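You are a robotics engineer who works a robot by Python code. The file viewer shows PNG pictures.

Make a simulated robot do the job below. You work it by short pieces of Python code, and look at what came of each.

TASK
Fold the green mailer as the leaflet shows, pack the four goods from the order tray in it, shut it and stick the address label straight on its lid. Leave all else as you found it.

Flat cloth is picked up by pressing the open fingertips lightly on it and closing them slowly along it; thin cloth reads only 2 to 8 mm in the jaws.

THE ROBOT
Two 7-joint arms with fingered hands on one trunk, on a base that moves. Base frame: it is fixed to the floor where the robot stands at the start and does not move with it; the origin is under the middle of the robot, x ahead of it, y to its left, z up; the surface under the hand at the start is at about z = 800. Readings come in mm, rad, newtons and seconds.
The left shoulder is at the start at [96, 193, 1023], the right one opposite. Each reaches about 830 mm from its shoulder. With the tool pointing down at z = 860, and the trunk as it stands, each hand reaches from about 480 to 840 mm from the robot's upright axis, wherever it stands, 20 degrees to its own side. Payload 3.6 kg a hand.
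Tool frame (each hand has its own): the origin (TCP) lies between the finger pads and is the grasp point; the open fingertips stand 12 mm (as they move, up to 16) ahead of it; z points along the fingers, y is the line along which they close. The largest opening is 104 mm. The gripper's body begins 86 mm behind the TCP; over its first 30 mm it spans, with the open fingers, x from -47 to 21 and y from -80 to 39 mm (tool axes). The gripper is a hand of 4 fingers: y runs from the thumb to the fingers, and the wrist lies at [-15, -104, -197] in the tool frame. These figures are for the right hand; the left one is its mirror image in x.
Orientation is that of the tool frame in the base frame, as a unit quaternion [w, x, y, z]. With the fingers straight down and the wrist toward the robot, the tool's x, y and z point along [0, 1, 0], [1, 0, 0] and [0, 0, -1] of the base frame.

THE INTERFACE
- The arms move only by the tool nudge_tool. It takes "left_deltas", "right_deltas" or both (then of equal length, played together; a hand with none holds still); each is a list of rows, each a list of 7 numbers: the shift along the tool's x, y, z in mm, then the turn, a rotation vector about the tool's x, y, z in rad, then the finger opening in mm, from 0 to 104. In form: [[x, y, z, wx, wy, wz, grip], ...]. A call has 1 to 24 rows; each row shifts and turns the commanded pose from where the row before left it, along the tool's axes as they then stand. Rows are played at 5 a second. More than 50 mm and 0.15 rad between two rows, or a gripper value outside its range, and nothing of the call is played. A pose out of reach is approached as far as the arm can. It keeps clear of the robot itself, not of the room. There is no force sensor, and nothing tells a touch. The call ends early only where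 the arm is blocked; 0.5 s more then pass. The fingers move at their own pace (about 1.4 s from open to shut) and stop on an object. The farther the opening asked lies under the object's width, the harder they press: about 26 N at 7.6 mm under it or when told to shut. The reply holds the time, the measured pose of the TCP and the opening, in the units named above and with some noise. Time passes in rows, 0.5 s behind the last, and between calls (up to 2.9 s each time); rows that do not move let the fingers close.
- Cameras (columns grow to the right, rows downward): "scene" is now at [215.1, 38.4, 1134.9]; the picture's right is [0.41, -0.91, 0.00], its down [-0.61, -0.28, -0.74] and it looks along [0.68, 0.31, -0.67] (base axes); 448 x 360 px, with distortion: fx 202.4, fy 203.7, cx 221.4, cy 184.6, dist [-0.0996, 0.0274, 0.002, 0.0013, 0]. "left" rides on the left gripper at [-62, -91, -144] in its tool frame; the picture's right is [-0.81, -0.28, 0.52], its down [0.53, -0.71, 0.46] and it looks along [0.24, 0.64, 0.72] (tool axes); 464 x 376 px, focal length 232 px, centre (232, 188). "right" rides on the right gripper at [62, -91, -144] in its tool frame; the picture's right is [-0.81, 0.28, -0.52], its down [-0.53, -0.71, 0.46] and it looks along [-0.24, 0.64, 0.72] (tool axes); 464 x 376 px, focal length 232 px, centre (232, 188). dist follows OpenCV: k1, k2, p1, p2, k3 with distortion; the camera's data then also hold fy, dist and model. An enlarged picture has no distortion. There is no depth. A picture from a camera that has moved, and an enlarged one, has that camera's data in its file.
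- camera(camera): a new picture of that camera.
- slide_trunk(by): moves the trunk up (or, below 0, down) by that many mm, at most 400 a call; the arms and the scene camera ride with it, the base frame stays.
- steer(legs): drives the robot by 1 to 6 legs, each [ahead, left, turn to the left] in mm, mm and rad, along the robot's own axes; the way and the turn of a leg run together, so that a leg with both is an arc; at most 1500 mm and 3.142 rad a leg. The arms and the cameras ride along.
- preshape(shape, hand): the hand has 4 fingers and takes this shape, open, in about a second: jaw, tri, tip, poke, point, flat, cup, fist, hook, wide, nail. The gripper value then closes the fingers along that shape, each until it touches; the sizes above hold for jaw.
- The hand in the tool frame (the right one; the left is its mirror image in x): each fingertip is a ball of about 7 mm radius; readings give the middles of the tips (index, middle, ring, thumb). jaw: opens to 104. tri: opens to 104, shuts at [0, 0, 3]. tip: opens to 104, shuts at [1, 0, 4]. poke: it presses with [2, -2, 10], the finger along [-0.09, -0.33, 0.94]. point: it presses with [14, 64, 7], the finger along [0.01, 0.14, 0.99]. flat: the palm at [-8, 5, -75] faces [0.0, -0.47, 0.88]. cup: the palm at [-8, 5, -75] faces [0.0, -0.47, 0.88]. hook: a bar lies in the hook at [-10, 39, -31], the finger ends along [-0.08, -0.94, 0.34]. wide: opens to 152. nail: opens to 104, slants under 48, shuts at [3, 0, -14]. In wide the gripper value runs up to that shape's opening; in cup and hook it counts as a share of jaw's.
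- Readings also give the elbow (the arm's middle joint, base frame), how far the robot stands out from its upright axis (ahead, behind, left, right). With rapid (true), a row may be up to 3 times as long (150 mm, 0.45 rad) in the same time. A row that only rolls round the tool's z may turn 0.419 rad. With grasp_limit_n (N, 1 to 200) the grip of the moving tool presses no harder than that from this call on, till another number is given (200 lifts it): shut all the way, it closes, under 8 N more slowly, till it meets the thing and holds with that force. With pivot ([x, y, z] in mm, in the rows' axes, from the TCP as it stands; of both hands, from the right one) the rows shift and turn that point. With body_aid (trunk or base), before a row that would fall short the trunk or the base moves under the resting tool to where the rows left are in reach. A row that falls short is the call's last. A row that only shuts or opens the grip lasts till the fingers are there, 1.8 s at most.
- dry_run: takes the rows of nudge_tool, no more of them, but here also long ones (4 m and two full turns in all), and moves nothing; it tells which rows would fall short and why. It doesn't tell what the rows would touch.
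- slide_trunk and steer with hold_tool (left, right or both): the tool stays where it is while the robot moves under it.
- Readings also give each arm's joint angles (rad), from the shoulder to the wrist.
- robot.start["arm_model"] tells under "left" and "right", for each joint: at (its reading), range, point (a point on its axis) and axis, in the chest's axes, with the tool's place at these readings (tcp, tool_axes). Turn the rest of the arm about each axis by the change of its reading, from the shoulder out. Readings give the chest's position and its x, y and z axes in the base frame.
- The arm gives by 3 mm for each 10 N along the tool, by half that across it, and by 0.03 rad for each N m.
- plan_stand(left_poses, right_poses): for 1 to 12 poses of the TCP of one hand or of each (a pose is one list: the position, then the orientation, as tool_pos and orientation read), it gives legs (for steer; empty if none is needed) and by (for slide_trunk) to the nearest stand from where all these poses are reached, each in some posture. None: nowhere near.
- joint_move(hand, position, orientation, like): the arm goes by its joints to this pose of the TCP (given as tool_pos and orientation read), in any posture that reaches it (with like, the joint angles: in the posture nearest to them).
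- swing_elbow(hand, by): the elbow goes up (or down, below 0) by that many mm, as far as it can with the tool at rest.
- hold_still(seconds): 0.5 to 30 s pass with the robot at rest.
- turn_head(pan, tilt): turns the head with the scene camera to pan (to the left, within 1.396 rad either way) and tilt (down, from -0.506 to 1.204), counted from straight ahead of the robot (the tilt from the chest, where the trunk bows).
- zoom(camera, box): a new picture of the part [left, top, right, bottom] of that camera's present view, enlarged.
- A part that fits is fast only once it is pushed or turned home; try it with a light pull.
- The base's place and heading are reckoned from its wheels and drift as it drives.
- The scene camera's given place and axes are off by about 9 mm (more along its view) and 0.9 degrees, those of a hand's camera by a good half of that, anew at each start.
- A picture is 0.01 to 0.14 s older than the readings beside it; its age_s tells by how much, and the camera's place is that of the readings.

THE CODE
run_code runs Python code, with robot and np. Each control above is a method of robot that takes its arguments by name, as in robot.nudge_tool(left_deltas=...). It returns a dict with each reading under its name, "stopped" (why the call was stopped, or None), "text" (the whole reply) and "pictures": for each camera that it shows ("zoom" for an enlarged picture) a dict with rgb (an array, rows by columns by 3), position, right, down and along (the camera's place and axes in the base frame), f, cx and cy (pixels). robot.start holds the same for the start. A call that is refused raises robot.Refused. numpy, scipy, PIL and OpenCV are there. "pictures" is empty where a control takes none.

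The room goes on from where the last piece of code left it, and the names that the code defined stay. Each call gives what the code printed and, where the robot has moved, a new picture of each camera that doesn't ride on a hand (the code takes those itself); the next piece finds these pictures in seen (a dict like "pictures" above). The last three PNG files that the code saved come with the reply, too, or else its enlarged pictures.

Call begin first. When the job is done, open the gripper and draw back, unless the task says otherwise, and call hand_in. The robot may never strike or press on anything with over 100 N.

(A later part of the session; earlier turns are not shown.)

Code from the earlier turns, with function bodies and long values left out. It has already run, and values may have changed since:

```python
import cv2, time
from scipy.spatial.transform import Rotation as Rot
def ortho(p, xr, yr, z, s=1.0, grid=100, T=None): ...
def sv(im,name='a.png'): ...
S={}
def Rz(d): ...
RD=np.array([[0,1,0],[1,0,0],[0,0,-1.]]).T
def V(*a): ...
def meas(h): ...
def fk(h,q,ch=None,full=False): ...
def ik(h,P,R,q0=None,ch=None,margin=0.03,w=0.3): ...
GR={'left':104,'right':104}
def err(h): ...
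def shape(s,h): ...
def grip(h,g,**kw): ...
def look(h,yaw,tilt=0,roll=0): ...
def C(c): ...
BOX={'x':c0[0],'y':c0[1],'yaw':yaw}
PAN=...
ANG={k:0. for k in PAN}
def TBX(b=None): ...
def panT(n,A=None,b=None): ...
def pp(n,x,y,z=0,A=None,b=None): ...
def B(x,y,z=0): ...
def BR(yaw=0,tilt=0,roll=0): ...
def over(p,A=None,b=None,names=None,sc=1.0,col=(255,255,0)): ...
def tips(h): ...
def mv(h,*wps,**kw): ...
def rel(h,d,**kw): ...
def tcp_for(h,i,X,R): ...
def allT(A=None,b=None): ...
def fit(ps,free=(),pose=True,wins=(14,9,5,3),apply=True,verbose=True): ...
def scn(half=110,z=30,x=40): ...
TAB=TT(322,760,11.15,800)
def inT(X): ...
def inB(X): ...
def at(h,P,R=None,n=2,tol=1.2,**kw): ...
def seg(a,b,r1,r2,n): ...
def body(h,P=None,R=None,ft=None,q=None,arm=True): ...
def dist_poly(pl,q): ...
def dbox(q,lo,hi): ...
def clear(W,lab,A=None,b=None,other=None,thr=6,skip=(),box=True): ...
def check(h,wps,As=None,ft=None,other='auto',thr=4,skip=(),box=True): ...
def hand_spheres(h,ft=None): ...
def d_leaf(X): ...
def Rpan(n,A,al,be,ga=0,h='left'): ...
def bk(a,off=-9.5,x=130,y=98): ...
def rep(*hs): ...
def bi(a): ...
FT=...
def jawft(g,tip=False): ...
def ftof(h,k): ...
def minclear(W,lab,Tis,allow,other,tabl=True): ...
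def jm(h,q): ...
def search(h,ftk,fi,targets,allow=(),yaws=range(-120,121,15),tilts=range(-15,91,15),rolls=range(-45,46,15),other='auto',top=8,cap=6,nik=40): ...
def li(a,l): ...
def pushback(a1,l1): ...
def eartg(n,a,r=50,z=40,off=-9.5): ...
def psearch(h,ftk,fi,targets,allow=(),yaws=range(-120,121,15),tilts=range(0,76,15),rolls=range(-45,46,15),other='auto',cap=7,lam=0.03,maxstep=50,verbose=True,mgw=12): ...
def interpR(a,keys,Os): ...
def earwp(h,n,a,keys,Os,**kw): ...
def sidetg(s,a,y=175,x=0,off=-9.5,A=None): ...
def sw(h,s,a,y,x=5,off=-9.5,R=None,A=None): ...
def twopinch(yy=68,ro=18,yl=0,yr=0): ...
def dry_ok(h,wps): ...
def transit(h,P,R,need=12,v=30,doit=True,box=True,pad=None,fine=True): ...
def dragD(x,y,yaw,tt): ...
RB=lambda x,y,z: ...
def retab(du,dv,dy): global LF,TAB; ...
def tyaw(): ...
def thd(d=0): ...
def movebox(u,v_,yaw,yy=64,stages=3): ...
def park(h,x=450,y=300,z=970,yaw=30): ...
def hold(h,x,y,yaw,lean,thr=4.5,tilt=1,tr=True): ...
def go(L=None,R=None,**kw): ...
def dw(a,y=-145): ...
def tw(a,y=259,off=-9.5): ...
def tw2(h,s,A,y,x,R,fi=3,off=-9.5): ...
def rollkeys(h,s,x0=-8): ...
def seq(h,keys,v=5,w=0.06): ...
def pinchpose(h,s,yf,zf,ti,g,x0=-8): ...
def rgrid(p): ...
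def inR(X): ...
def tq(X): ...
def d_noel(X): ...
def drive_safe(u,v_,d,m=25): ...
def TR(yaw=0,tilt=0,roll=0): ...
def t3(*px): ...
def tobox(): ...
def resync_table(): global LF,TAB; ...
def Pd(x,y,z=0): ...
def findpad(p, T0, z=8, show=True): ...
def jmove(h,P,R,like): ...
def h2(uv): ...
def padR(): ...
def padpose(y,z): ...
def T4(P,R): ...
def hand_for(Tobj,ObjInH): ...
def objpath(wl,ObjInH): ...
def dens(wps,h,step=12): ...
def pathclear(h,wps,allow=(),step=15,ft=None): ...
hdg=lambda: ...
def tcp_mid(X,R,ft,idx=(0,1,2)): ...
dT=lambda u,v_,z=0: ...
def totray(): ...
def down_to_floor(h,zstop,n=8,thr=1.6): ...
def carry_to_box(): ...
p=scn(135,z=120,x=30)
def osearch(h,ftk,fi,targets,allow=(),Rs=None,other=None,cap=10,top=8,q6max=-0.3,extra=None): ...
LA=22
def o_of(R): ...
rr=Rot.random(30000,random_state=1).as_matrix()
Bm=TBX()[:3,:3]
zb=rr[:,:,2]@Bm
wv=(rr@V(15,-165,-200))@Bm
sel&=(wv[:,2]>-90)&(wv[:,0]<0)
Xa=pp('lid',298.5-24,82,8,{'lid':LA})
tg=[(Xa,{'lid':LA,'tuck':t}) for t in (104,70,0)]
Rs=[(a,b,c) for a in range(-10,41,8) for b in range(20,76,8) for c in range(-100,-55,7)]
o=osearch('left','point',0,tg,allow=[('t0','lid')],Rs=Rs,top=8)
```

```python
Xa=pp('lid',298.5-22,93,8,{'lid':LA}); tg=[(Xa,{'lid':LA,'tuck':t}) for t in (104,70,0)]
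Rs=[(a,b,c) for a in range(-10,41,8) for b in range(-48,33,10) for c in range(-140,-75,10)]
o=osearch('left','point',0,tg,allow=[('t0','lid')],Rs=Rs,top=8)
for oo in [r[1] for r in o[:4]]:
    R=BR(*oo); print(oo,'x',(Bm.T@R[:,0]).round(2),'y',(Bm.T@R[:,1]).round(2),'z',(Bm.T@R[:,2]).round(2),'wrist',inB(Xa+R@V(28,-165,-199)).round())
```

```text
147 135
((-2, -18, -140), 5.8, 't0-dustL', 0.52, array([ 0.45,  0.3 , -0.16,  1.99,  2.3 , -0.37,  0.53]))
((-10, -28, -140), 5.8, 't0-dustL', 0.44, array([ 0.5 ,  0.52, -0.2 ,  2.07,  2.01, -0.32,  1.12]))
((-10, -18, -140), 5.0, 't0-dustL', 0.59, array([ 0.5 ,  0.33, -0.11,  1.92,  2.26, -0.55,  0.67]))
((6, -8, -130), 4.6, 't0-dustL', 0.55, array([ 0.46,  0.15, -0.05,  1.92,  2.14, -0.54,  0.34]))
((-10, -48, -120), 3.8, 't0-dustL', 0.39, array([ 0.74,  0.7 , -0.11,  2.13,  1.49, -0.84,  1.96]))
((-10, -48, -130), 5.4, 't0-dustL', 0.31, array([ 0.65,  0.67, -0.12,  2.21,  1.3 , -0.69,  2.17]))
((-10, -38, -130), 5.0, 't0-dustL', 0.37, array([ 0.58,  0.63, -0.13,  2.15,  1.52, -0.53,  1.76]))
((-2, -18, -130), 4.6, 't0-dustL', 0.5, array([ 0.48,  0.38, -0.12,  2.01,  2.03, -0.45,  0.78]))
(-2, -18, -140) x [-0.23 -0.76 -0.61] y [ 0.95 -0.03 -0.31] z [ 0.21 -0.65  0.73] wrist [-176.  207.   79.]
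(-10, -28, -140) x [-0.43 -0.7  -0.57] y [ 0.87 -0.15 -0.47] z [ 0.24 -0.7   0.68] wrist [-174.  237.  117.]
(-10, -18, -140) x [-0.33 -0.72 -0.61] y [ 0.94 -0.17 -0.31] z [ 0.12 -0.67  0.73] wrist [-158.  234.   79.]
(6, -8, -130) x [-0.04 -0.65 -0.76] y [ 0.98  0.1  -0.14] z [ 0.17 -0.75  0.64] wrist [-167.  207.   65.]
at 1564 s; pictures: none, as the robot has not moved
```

```python
shape('point','left'); shape('point','right')
print(np.array(S['left_fingertips']),np.array(S['right_fingertips']),GR)
Ra=BR(-56,-51,-167); Xa=pp('lid',298.5-23,82,8,{'lid':LA})
Pa=tcp_for('left',0,Xa,Ra); bx,by,bz=TBX()[:3,0],TBX()[:3,1],V(0,0,1)
q,e=ik('left',Pa,Ra,np.array([0.8,0.65,-0.13,1.88,2.0,-0.92,1.95])); print(q.round(2),e)
for t in (0,70,104): print(t,minclear(*body('left',Pa,Ra,hand_spheres('left'),q),{n:np.linalg.inv(T) for n,T in allT({'lid':LA,'tuck':t}).items()},[('t0','lid')],None))
w=transit('left',Pa+by*90-bx*40,Ra,doit=False); print([inB(p_).round() for p_,_ in w])
w=transit('left',Pa+by*90-bx*40,Ra); print(S['left_joint angles'])
```

```text
[[-14.3  63.6   1.4]
 [  8.3  -7.2 -57.7]
 [ 24.4 -10.5 -62.1]
 [-17.7  30.6 -26.5]] [[ 14.6  65.1  -1.6]
 [ -8.8  -7.8 -53. ]
 [-25.1 -10.1 -60.7]
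 [ 18.1  31.7 -26.1]] {'left': 104, 'right': 104}
[ 0.79  0.66 -0.13  1.89  1.99 -0.91  1.95] 2.383474183993177e-06
0 (np.float64(7.999999999999886), 't0-lid')
70 (np.float64(7.999999999999886), 't0-lid')
104 (np.float64(7.999999999999886), 't0-lid')
[array([-155.,  316.,  383.]), array([-145.,  305.,  370.]), array([-135.,  295.,  356.]), array([-125.,  284.,  343.]), array([-115.,  274.,  330.]), array([-105.,  263.,  316.]), array([-95., 253., 303.]), array([-85., 242., 289.]), array([-75., 232., 276.]), array([-65., 221., 263.]), array([-55., 211., 249.]), array([-45., 201., 236.])]
left at [ 225.4  826.8 1038.3] [-0.7  2.2  1.1] [ 0.2  0.1 -0.1]
[0.567, 0.878, 0.079, 1.876, 2.328, -0.998, 1.749]
at 1574 s; pictures: scene
```

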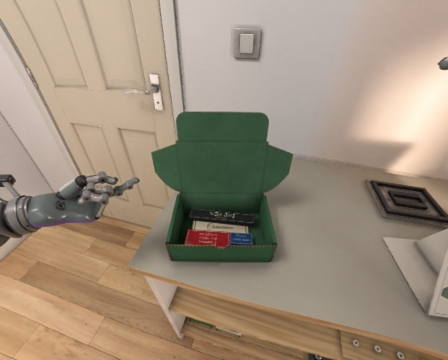

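```python
FT['point']=[[14.3,64.3,0],[-8.6,-7.5,-55],[-24.8,-10.3,-61.4],[18,31.2,-26.3]]
pathclear('left',[(Pa,Ra)],step=20)
at('left',Pa,Ra,v=15); print(inB(tips('left')[0]),inB(Xa))
YP=62
keysA=[(-3.6,0),(8,3),(LA,8),(LA,30),(LA,55),(LA,78),(LA,100)]
tg=[(pp('tuck',298.5+53,YP,-9.5,{'lid':a,'tuck':t}),{'lid':a,'tuck':t}) for a,t in keysA]
print([inB(X).round() for X,_ in tg])
Os=psearch('right','point',0,tg,allow=[('t0','tuck')],yaws=range(-15,106,15),tilts=range(-15,61,15),rolls=range(-45,46,15))
```

```text
['t0-dustL 86', 't0-dustL 78', 't0-dustL 70', 't0-lid 62', 't0-lid 54']
[ 0.8   0.68 -0.15  1.89  2.01 -0.89  1.94]
left at [ 311.   772.5 1038.4] [ 0.4 -1.5  1.2] [ 0.1 -0.  -0. ]
[ 30.071  80.59  190.409] [ 30.569  82.    189.151]
[array([111.,  62., 273.]), array([ 68.,  62., 275.]), array([ 15.,  62., 265.]), array([ -4.,  62., 255.]), array([-18.,  62., 237.]), array([-23.,  62., 216.]), array([-20.,  62., 196.])]
0 (45, -15, 30) ik 0 clr 6.5 f1-tuck mg 0.31
1 (45, -15, 30) ik 0 clr 8.0 t0-tuck mg 0.31
2 (45, -15, 30) ik 0 clr 8.0 t0-tuck mg 0.32
3 (45, -15, 30) ik 0 clr 8.0 t0-tuck mg 0.34
4 (45, -15, 30) ik 0 clr 8.0 t0-tuck mg 0.36
5 (45, -15, 30) ik 0 clr 8.0 t0-tuck mg 0.38
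6 (45, -15, 30) ik 0 clr 7.3 f0-tuck mg 0.42
at 1578 s; pictures: scene
```

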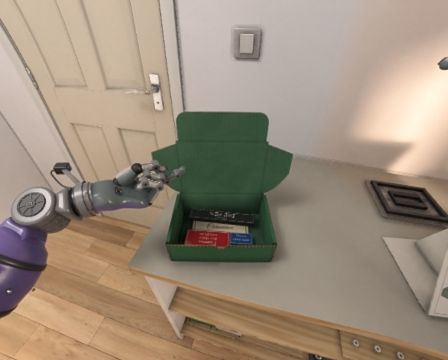

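```python
Rp=BR(45,-15,30)
def tp(a,t,r=53,y=YP,off=-9.5): return tcp_for('right',0,pp('tuck',298.5+r,y,off,{'lid':a,'tuck':t}),Rp)
P0=tp(-3.6,0)+bx*7
transit('right',P0+V(0,0,45),Rp)
pathclear('right',[(P0,Rp)],step=10)
at('right',P0,Rp,v=10); print(inB(tips('right')[0]),S['right_joint angles'])
p=scn(135,z=150,x=30); sv(over(p),'a.png')
```

```text
Traceback (most recent call last):
  File "code205", line 4, in <module>
    transit('right',P0+V(0,0,45),Rp)
    ~~~~~~~^^^^^^^^^^^^^^^^^^^^^^^^^
  File "code80", line 7, in transit
    if e>1: raise Stop('goal out of reach %.0f'%e)
            ^^^^^^^^^^^^^^^^^^^^^^^^^^^^^^^^^^^^^^
Stop: goal out of reach 3
at 1578 s; pictures: none, as the robot has not moved
```

```python
tg2=[(tg[0][0]+bx*7+V(0,0,35),tg[0][1])]+[(pp('tuck',298.5+55,YP,-9.5,A),A) for _,A in tg]
Os=psearch('right','point',0,tg2,allow=[('t0','tuck')],yaws=range(0,106,15),tilts=range(-20,41,10),rolls=range(-15,46,15),mgw=25)
```

```text
0 (30, -20, 15) ik 0 clr 23.4 t0-tuck mg 0.33
1 (30, -20, 15) ik 0 clr 6.3 f0-tuck mg 0.38
2 (30, -20, 15) ik 0 clr 8.0 t0-tuck mg 0.38
3 (30, -20, 15) ik 0 clr 8.0 t0-tuck mg 0.39
4 (30, -20, 15) ik 0 clr 8.0 t0-tuck mg 0.39
5 (30, -20, 15) ik 0 clr 8.0 t0-tuck mg 0.40
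6 (30, -20, 15) ik 0 clr 8.0 t0-tuck mg 0.43
7 (30, -20, 15) ik 0 clr 8.0 t0-tuck mg 0.46
at 1578 s; pictures: none, as the robot has not moved
```

```python
Rp=BR(30,-20,15)
def tp(a,t,r=55,y=YP,off=-9.5): return tcp_for('right',0,pp('tuck',298.5+r,y,off,{'lid':a,'tuck':t}),Rp)
P0=tp(-3.6,0)+bx*6
transit('right',P0+V(0,0,35),Rp)
pathclear('right',[(P0,Rp)],step=10)
at('right',P0,Rp,v=10); print(inB(tips('right')[0]),S['right_joint angles'])
p=scn(135,z=150,x=30); sv(over(p),'a.png'); pl=C('left'); pr=C('right'); sv(np.hstack([over(pl),over(pr)]),'b.png')
```

```text
right at [ 425.4  745.8 1128.6] [-0.2  0.4 -0.4] [-0.2  0.3 -0.1]
['t0-tuck 10', 't0-tuck 5', 't0-tuck 5', 't0-tuck 6']
[ 2.18  0.07 -0.95  0.83  1.33 -1.73  0.34]
right at [ 424.9  745.3 1094.3] [-0.7 -0.1  0.3] [-0.1  0.2  0. ]
[116.829  62.307 274.789] [2.18, 0.07, -0.948, 0.822, 1.332, -1.733, 0.342]
at 1587 s; pictures: scene, a.png, b.png
```

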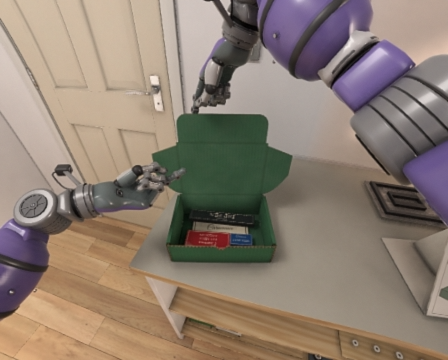

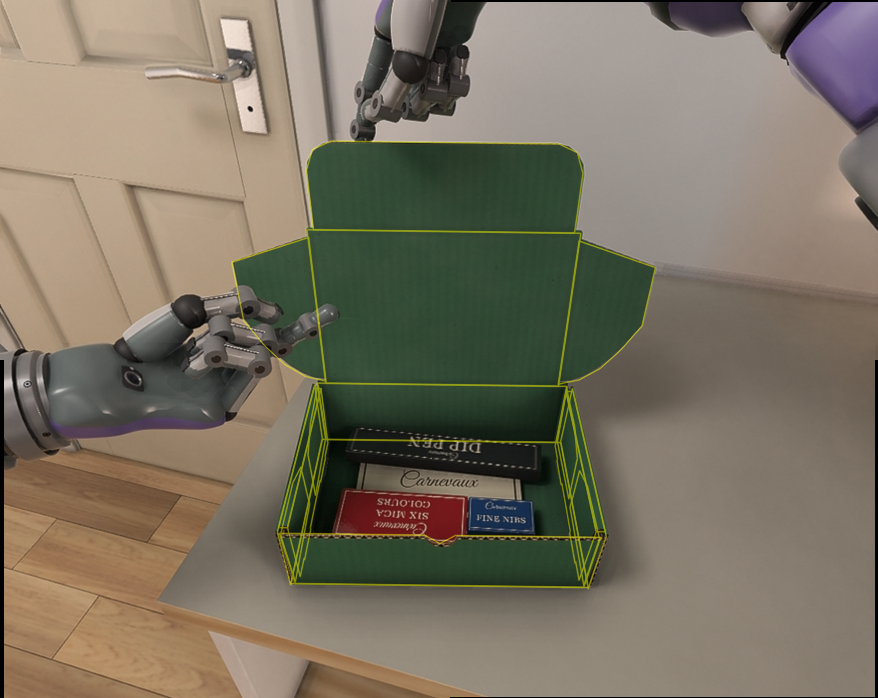

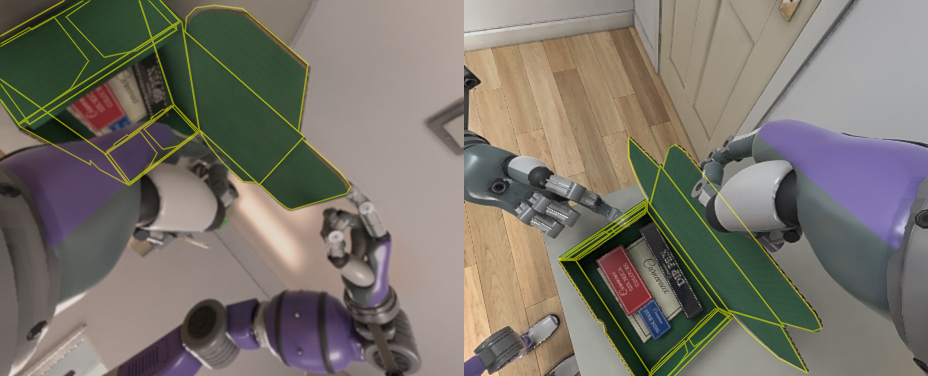

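```python
def view3(free=(),wins=(14,9,5,3),half=135,z=150,x=30,cams=('left','right'),pose=True):
    p=scn(half,z=z,x=x); hs=[C(c) for c in cams]
    fit([p]+hs,list(free),wins=wins,pose=pose)
    sv(over(p),'a.png')
    if hs: sv(cv2.resize(np.hstack([over(h_) for h_ in hs]),None,fx=1.5,fy=1.5,interpolation=cv2.INTER_CUBIC),'b.png')
    return [p]+hs
mv('right',*[(tp(a,t),Rp) for a,t in [(-3.6,0),(2,1),(8,3),(15,5),(LA,9)]],v=7)
ANG.update(lid=LA,tuck=7); ps=view3(['lid','tuck'],wins=(20,14,9,5,3)); print(inB(tips('left')[0]),inB(tips('right')[0]),np.array(S['right_fingertips'])[0])
```

```text
right [ 339.3  684.9 1085.9] err [-0.6 -0.2  0.2] [ 0.1 -0.  -0.5] w 0.0
{'x': 368.1, 'y': 682.1, 'yaw': 39.7, 'lid': 16.4, 'tuck': 9.6} n 698 med 1.16
[ 41.966  77.296 188.144] [ 30.81   57.607 266.372] [12.6 64.5 -0.9]
at 1591 s; pictures: scene, a.png, b.png
```

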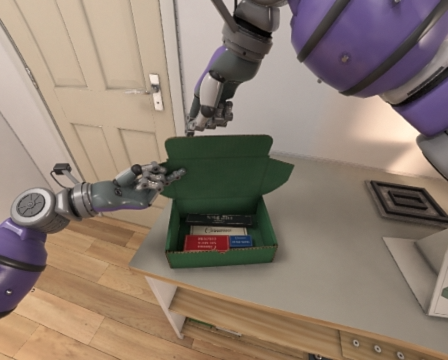

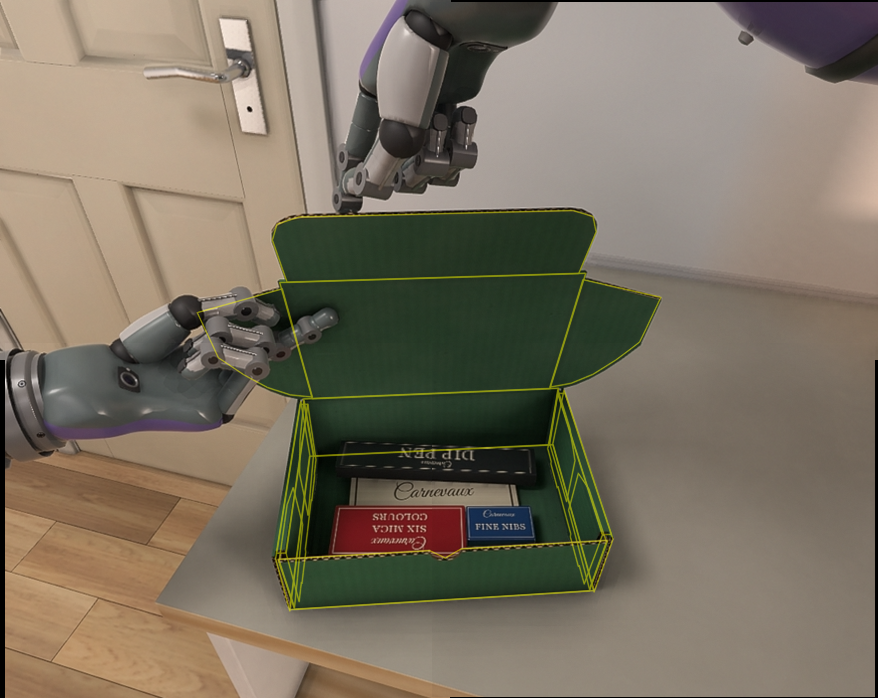

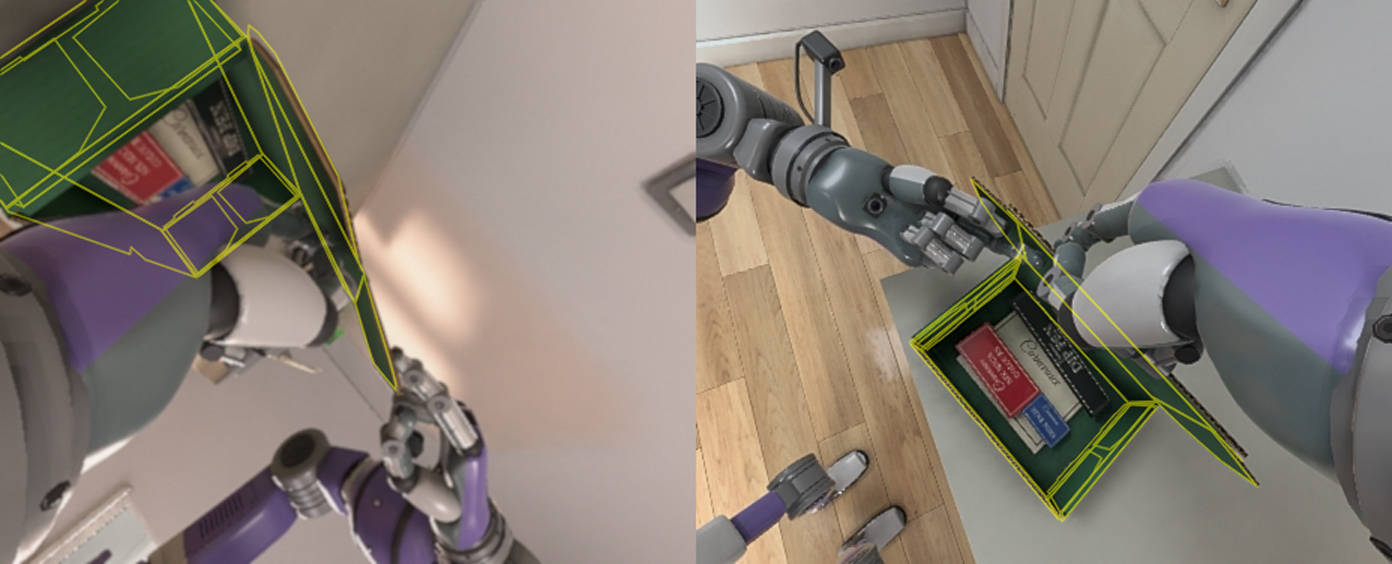

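```python
LA=17
mv('right',*[(tp(LA,t,y=y_),Rp) for t,y_ in [(18,60),(28,63),(38,66),(50,68)]],v=5)
ANG.update(tuck=48); ps=view3(['lid','tuck'],wins=(20,14,9,5,3)); print(inB(tips('left')[0]),inB(tips('right')[0]),np.array(S['right_fingertips'])[0],np.array(S['left_fingertips'])[0])
```

```text
right [ 308.1  672.8 1071.1] err [0.6 1.3 1.8] [ 0.5  0.1 -0.2] w 0.0
{'x': 389.1, 'y': 697.4, 'yaw': 27.6, 'lid': 29.8, 'tuck': 31.6} n 368 med 1.3
[  1.384  81.081 185.712] [-44.77   63.114 252.142] [14.6 61.8  0.5] [-14.2  64.1  -1. ]
at 1593 s; pictures: scene, a.png, b.png
```

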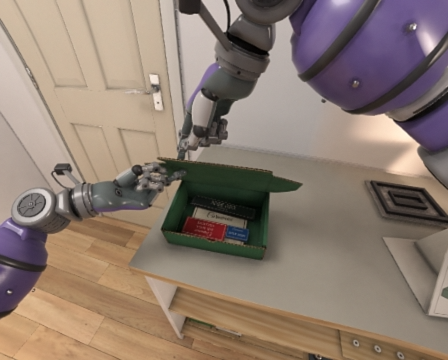

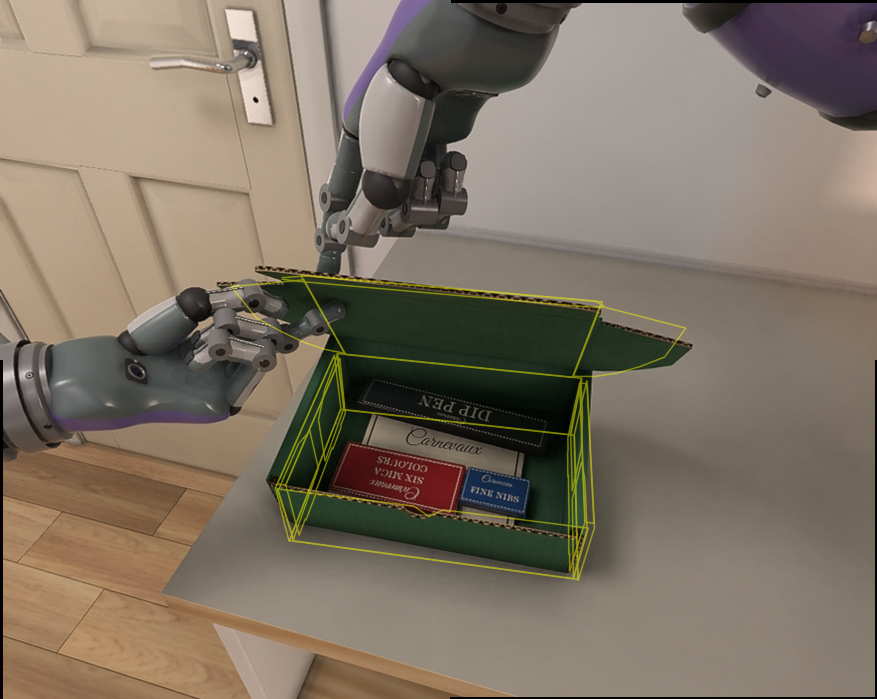

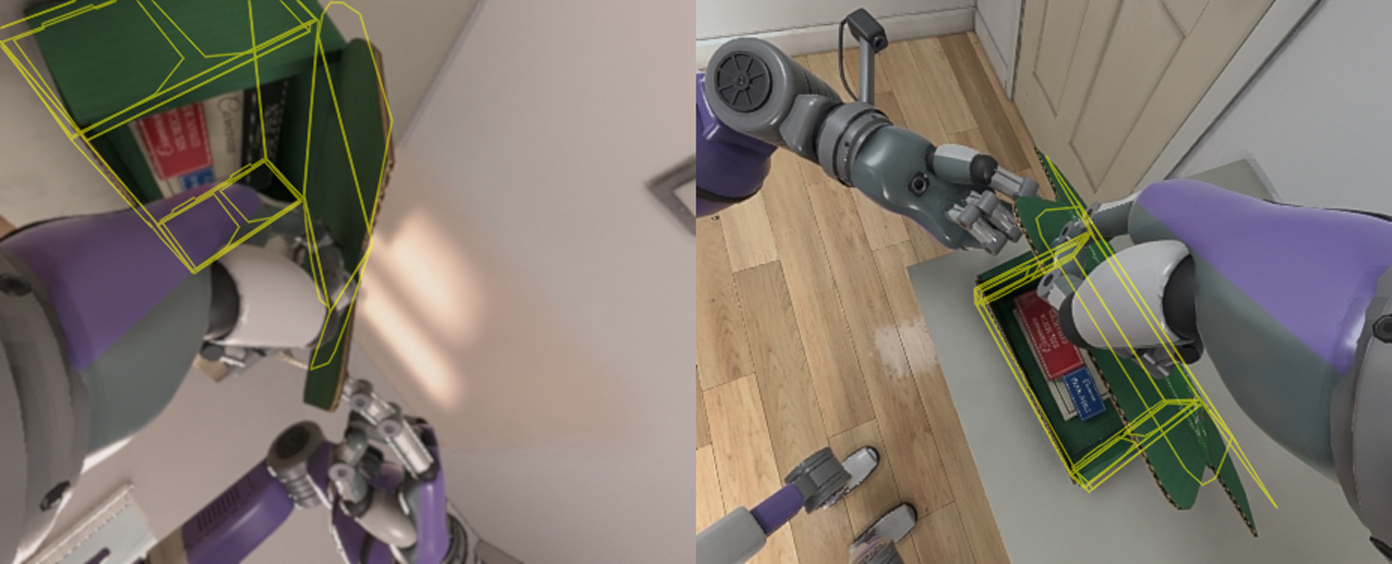

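```python
rel('right',bx*12+V(0,0,10),v=3,quiet=True)
p=scn(135,z=150,x=30); sv(p['rgb'],'c.png')
rel('right',bx*20+V(0,0,12),v=4,quiet=True)
rel('right',bx*20+V(0,0,45),v=6)
ANG.update(lid=12,tuck=10); ps=view3(['lid','tuck'],wins=(40,30,20,14,9,5,3))
```

```text
right [ 349.3  700.8 1137.9] err [-0.7 -0.7  1.6] [-0.   0.2 -0.1] w 0.0
{'x': 402.0, 'y': 704.3, 'yaw': 22.9, 'lid': 13.7, 'tuck': -1.5} n 703 med 1.08
at 1599 s; pictures: scene, c.png, a.png, b.png
```

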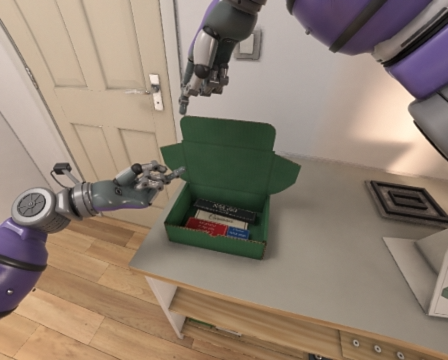

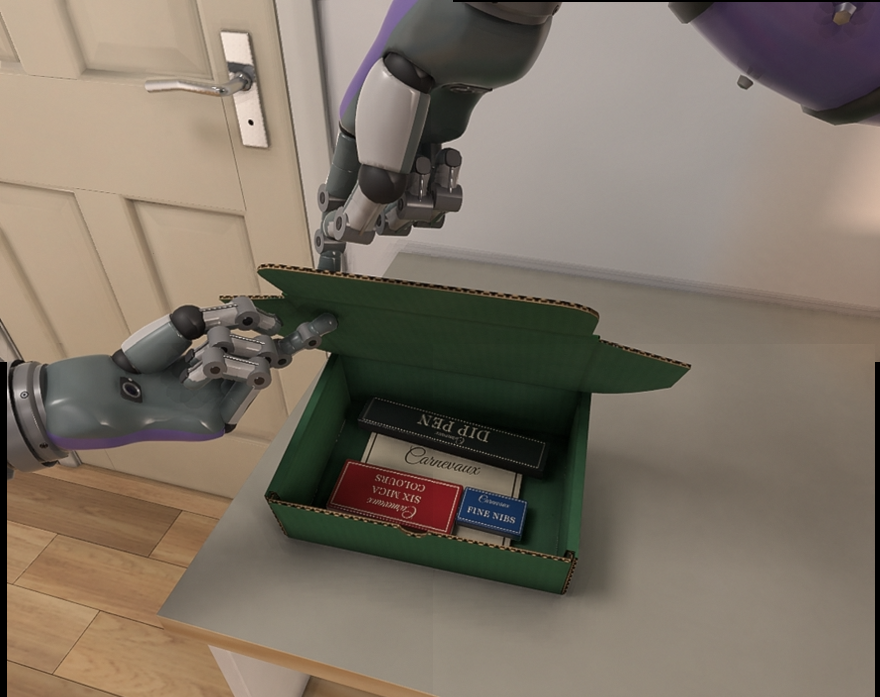

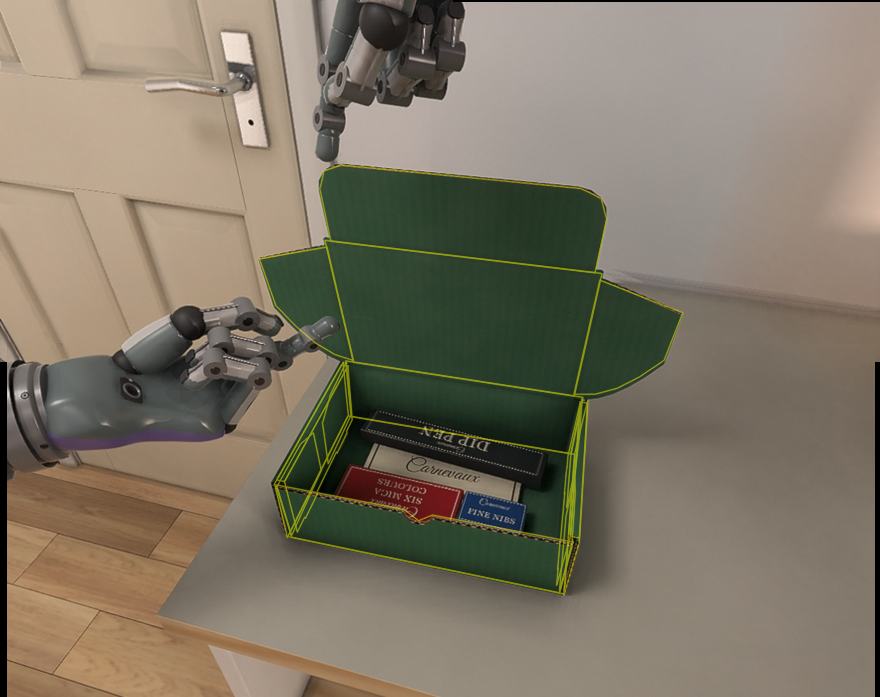

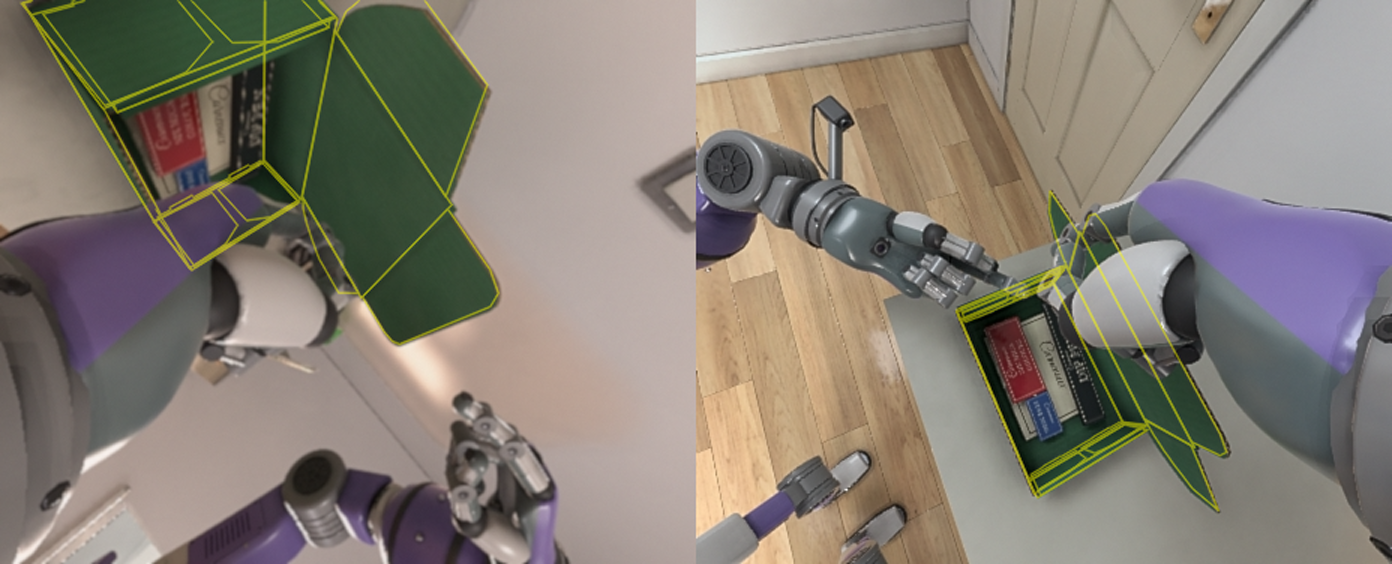

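```python
BOXT=np.linalg.inv(TAB)@TBX(); print(BOXT[:2,3],BOX['yaw']-tyaw())
rel('left',by*90-bx*40,v=15)
transit('left',RB(420,300,1130),look(0,hdg()-25,20),fine=False)
transit('right',RB(420,-260,1160),look(0,hdg()+20,20),fine=False)
shape('jaw','left'); grip('left',0,grasp_limit_n=20); shape('wide','right'); grip('right',152,grasp_limit_n=20)
print(S['left_joint angles'],S['right_joint angles']); print(np.array(S['right_fingertips']),np.array(S['left_fingertips']))
u,v_,_=inT(B(-520,10,0)); print(u,v_)
drive_safe(u,v_,BOX['yaw']-tyaw())
ps=view3(['lid','tuck','front'],wins=(25,14,9,5,3),cams=()); resync_table()
```

```text
[ 172.434 -180.762] 2.8751129291096547
left [ 226.2  824.8 1038.2] err [0.1 0.2 1. ] [ 0.1 -0.1 -0.2] w 96.0
[0.932, 1.182, 0.487, 2.243, 1.569, -1.536, 0.225] [1.925, 1.548, -0.642, 2.306, 1.634, -1.223, 0.503]
[[  6.   81.9 -15.1]
 [-11.3  83.3 -12.8]
 [-28.   82.6 -17.2]
 [ -1.2 -83.3 -14.6]] [[-6.6  4.5  4. ]
 [11.6  0.8  3.4]
 [28.6  4.3  0.9]
 [ 1.2 -1.8  1.1]]
-347.4127650537409 -196.8572543242741
drive clearance (np.float64(113.98919760957186), 'x-tuck')
robot [-81.2, 511.7, 0.4] None
{'x': 399.1, 'y': 708.2, 'yaw': 22.8, 'lid': 13.8, 'tuck': -2.0, 'front': 86.9} n 324 med 0.7
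drift [-0.9  5.2] -0.16
at 1618 s; pictures: scene, a.png
```

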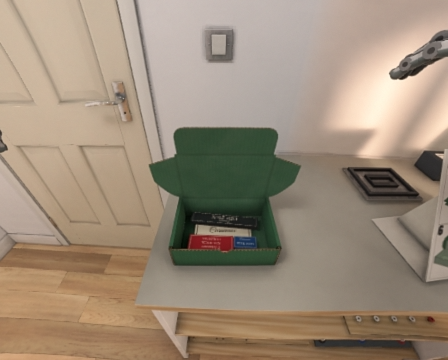

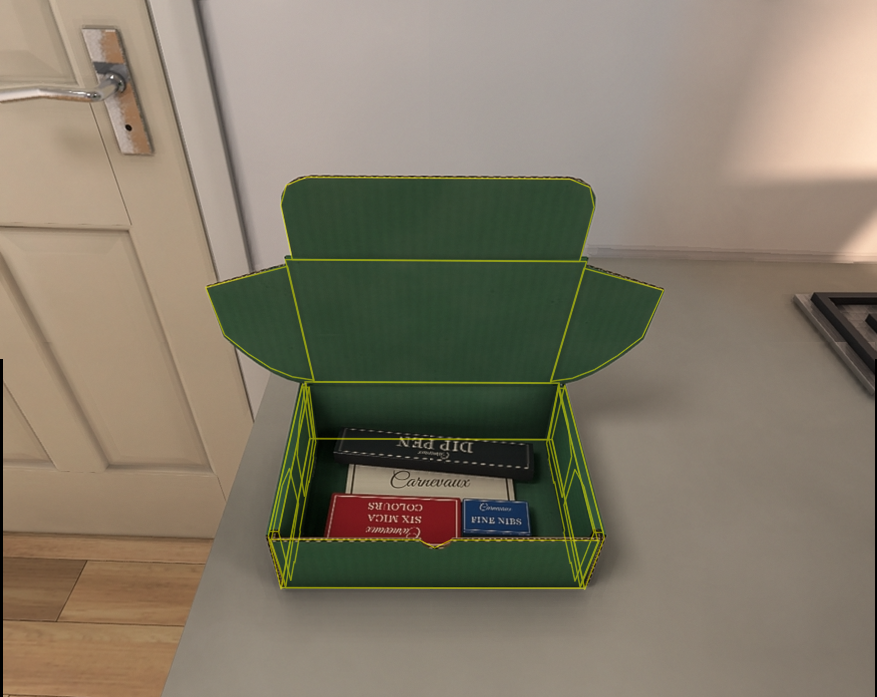

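```python
bx,by=TBX()[:3,0],TBX()[:3,1]
FT['wide']=np.array(S['right_fingertips']).tolist()
APEX=V(-3,-10,-83)
def pk(a,t,tilt,y=-5,dz=0):
    R=BR(0,tilt); return pp('tuck',366,y,-0.75,{'lid':a,'tuck':t})-R@APEX+V(0,0,dz),R
KP=[(14,-2,0),(36,5,8),(24,22,14),(14,40,20),(8,60,30),(6,80,42),(5,100,54)]
q=np.array(S['right_joint angles']); hsR=hand_spheres('right'); oth=[]
for a,t,tl in KP:
    P,R=pk(a,t,tl); q,e=ik('right',P,R,q); W,lab=body('right',P,R,hsR,q); oth.append(W)
    Tis={n:np.linalg.inv(T) for n,T in allT({'lid':a,'tuck':t}).items()}; keep=~np.isin(lab,['palm'])
    dd={l:round(float(min((dist_poly(PAN[n][3],W[lab==l,:3]@Tis[n][:3,:3].T+Tis[n][:3,3])-W[lab==l,3]).min() for n in('lid','tuck')))) for l in ['palm','f0','t0','f3','t3']}
    print(a,t,tl,inB(P).round(),round(e,1),q.round(2),dd)
oth=np.vstack([oth[1],oth[3],oth[-1]])
Xh=B(-27,45,19.5+7.5)
tg=[(Xh,{'lid':38,'tuck':5}),(Xh,{'lid':5,'tuck':104})]
Rs=[(a,b,c) for a in range(-105,1,15) for b in range(0,41,10) for c in range(-30,11,10)]
o=osearch('left','jaw0',1,tg,Rs=Rs,other=oth,top=8,cap=14,extra=lambda o_:-0.05*abs(o_[1])-0.05*abs(o_[2]))
```

```text
14 -2 0 [ 50.  -2. 203.] 0.0 [ 2.04  0.39 -1.27  1.74  0.93 -1.66  1.22] {'palm': -3, 'f0': 25, 't0': 70, 'f3': -1, 't3': 68}
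36 5 8 [-22.  -2. 170.] 0.0 [ 1.99  0.47 -1.38  2.14  0.75 -1.76  1.52] {'palm': -3, 'f0': 18, 't0': 39, 'f3': -1, 't3': 76}
24 22 14 [ 10.  -2. 183.] 0.0 [ 1.99  0.47 -1.39  2.1   0.65 -1.71  1.48] {'palm': -3, 'f0': 18, 't0': 48, 'f3': -1, 't3': 76}
14 40 20 [ 36.  -2. 187.] 0.0 [ 2.    0.47 -1.44  2.06  0.52 -1.65  1.48] {'palm': -3, 'f0': 17, 't0': 46, 'f3': -1, 't3': 76}
8 60 30 [ 55.  -2. 183.] 0.0 [ 2.02  0.48 -1.58  2.08  0.31 -1.59  1.58] {'palm': -3, 'f0': 15, 't0': 42, 'f3': -1, 't3': 77}
6 80 42 [ 67.  -2. 175.] 0.0 [ 2.03  0.47 -1.76  2.07  0.03 -1.6   1.74] {'palm': -3, 'f0': 12, 't0': 37, 'f3': -1, 't3': 73}
5 100 54 [ 81.  -2. 167.] 0.0 [ 2.01  0.42 -1.91  2.   -0.25 -1.63  1.88] {'palm': -3, 'f0': 8, 't0': 33, 'f3': -1, 't3': 51}
15 15
((-60, 10, -10), 12.8, 'palm-other', 0.64, array([ 1.06,  0.54, -0.56,  1.87,  1.19, -1.25, -0.28]))
((-45, 10, -20), 11.7, 'f3-front', 0.61, array([ 1.05,  0.61, -0.61,  1.9 ,  1.18, -1.1 ,  0.01]))
((-75, 10, 0), 10.0, 'f3-inL', 0.65, array([ 1.1 ,  0.55, -0.61,  1.86,  1.25, -1.26, -0.56]))
((-30, 10, -30), 8.3, 'f3-front', 0.56, array([ 0.96,  0.64, -0.58,  1.95,  1.11, -0.98,  0.29]))
((-45, 10, -30), 6.3, 'f3-inL', 0.74, array([ 1.03,  0.55, -0.51,  1.77,  1.36, -1.17, -0.1 ]))
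((-90, 10, 10), 4.8, 'f3-inL', 0.66, array([ 1.1 ,  0.56, -0.6 ,  1.85,  1.31, -1.28, -0.87]))
((-45, 10, -10), 4.6, 'f3-front', 0.5, array([ 1.04,  0.6 , -0.64,  2.01,  0.95, -1.14,  0.1 ]))
((-60, 10, 0), 3.2, 'wrist-other', 0.52, array([ 1.  ,  0.53, -0.56,  2.  ,  0.97, -1.24, -0.25]))
at 1618 s; pictures: none, as the robot has not moved
```

```python
sv(ortho(ps[0],(-80,80),(-120,120),20,3,20,TBX()),'c.png')
Rh=BR(-60,10,-10); Ph=tcp_for('left',1,B(-24,45,19.5+8+6),Rh)
print([inB(Ph+Rh@np.array(t_)).round(0) for t_ in S['left_fingertips']])
transit('left',Ph+V(0,0,95),Rh)
pathclear('left',[(Ph,Rh)],step=15)
at('left',Ph,Rh,v=12)
for i in range(12):
    rel('left',(0,0,-1.5),quiet=True); e=err('left')[0][2]
    if e>4.5: break
print(e,[inB(w).round(1) for w in tips('left')])
P,R=pk(14,-2,0)
transit('right',P+V(0,0,110),R,need=10)
ps=view3(['lid','tuck'],cams=('right',))
```

```text
[array([-38.,  33.,  37.]), array([-24.,  45.,  34.]), array([-7., 51., 34.]), array([-34.,  43.,  37.])]
left at [352.5 733.6 935.4] [0.9 0.8 0.3] [ 0.2  0.  -0.2]
['palm-lid 30', 'palm-lid 32', 'palm-lid 35', 'f3-front 33', 'f3-front 28', 'f3-front 25', 'f3-inL 18']
[ 1.12  0.58 -0.62  1.87  1.22 -1.21 -0.25]
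left at [350.7 732.9 840.8] [-0.9  0.1  0.7] [ 0.  -0.  -0.2]
5.800574766321574 [array([-37.3,  33. ,  31.9]), array([-23.5,  45.2,  30.5]), array([-9. , 51.2, 31. ]), array([-33.4,  42.6,  32.4])]
right at [ 445.4  725.1 1114.1] [-0.9 -0.7 -0.1] [ 0.3 -0.1  0.2]
{'x': 398.9, 'y': 708.7, 'yaw': 23.1, 'lid': 14.5, 'tuck': -2.2} n 449 med 1.07
at 1633 s; pictures: scene, c.png, a.png, b.png
```

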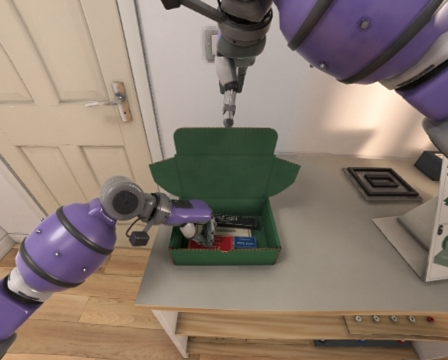

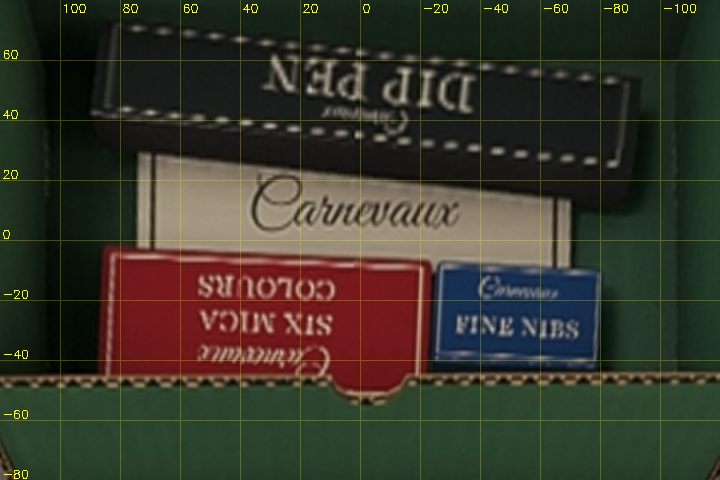

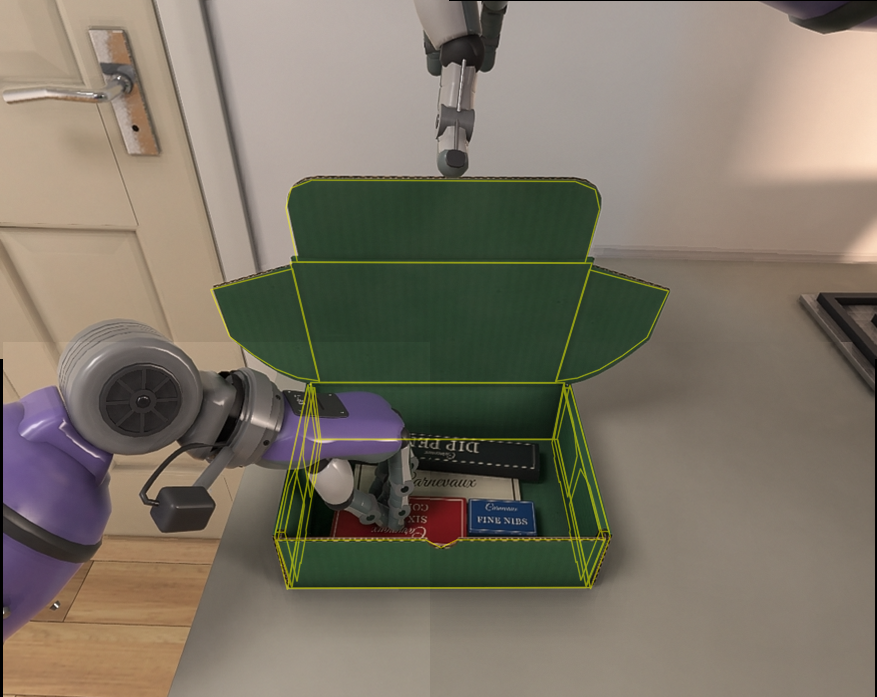

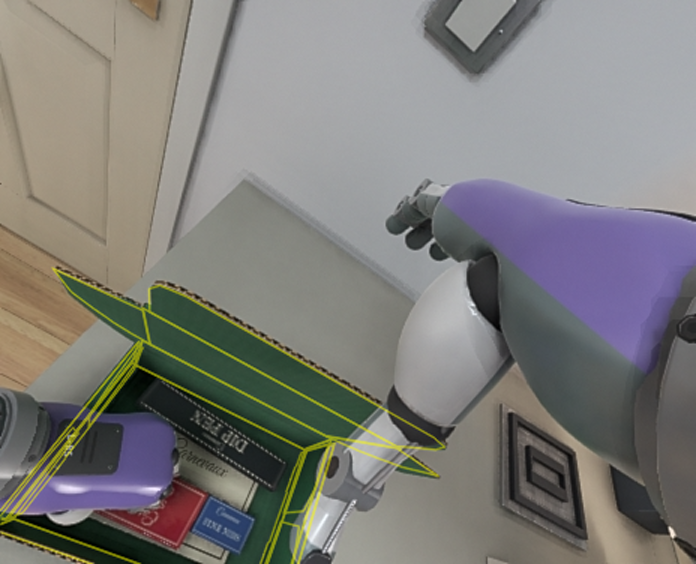

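```python
mv('right',pk(14,-2,0,dz=50),v=15,quiet=True); mv('right',pk(14,-2,0,dz=16),v=6)
def edge_in_tool():
    P,R=meas('right'); return (R.T@(pp('tuck',366,-5,-0.75)-P)).round(1)
ps=view3(['lid','tuck'],cams=('right',)); print(edge_in_tool())
mv('right',pk(22,0,3,dz=13),pk(30,3,6,dz=11),pk(38,5,8,dz=10),v=6)
ANG.update(lid=32,tuck=3); ps=view3(['lid','tuck'],cams=('right','left'),wins=(20,14,9,5,3)); print(edge_in_tool(),err('left')[0])
```

```text
right [ 445.1  725.7 1019.9] err [-0.9 -0.8 -0.3] [ 0.4  0.  -0.2] w 151.9
{'x': 399.0, 'y': 708.2, 'yaw': 23.0, 'lid': 14.1, 'tuck': -2.9} n 401 med 0.89
[ -2.6  -8.  -67.4]
right [372.5 695.5 977.1] err [-1.5  0.1  0.1] [ 0.3 -0.3 -0.1] w 151.9
{'x': 399.0, 'y': 708.5, 'yaw': 23.0, 'lid': 35.6, 'tuck': -1.3} n 656 med 0.98
[ -3.1   5.2 -80.2] [0.65  0.506 5.701]
at 1639 s; pictures: scene, a.png, b.png
```

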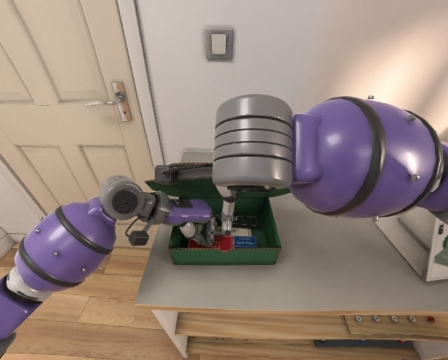

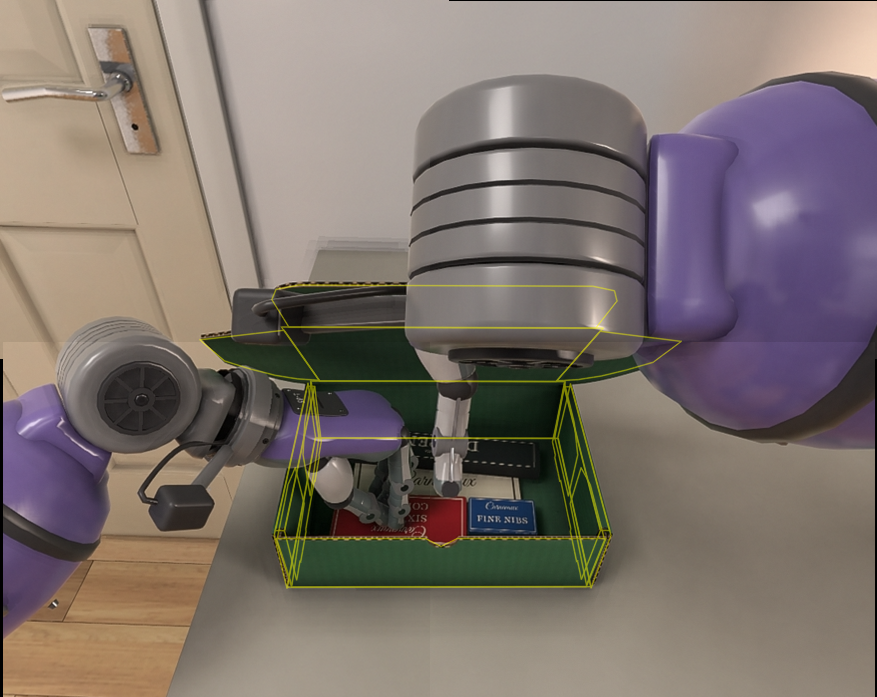

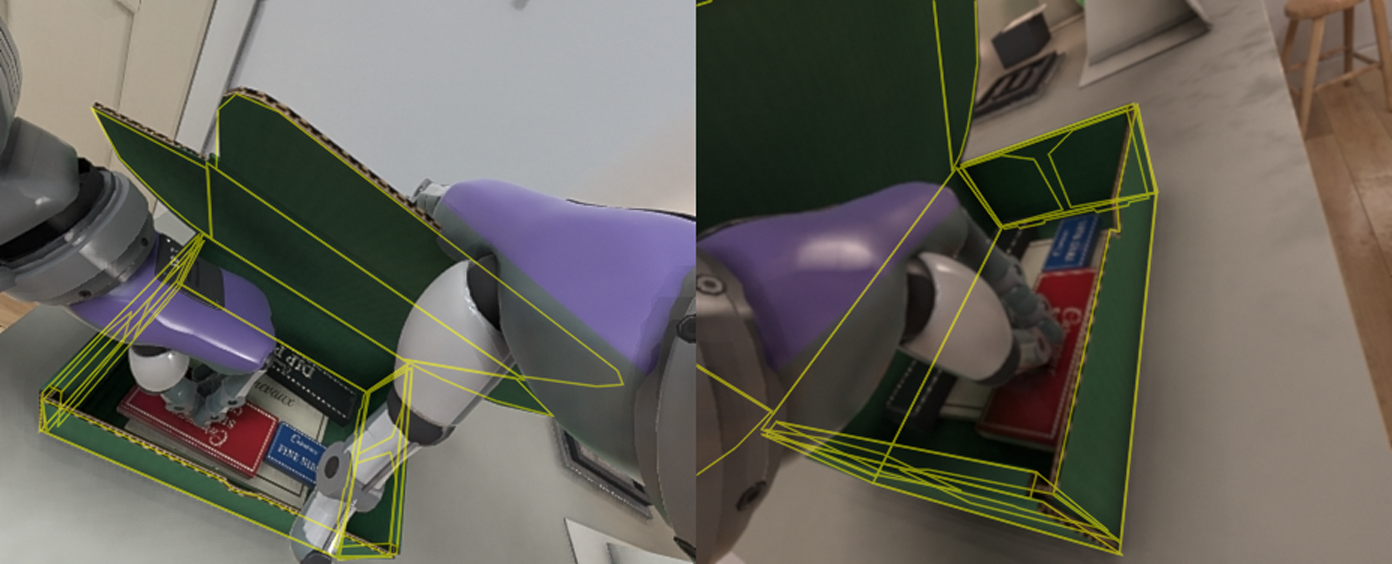

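```python
APEX=V(-3,0,-82)
mv('right',pk(26,-2,12,dz=5),pk(14,-2,19,dz=5),v=6)
grip('right',44,grasp_limit_n=12); print(np.array(S['right_fingertips']))
ANG.update(lid=14,tuck=-2); ps=view3(['lid','tuck'],cams=('right','left')); print(edge_in_tool())
print([(np.linalg.inv(panT('lid'))@np.r_[w,1])[:3].round(1) for w in tips('right')])
```

```text
right [ 459.4  731.8 1013.8] err [-2.  -1.  -0.9] [-0.  -0.1 -0.1] w 151.9
[[  6.1  27.8   4. ]
 [-10.7  28.9   4. ]
 [-28.4  29.8  -0.6]
 [ -0.1 -30.9   3.2]]
{'x': 399.5, 'y': 708.7, 'yaw': 23.1, 'lid': 18.1, 'tuck': -3.8} n 576 med 0.87
[ -2.7 -11.4 -78.8]
[array([285.7,   3.7, -49.8]), array([285.8, -13.1, -50.9]), array([290.5, -30.8, -51.4]), array([282.7,  -2.4,   8.8])]
at 1646 s; pictures: scene, a.png, b.png
```

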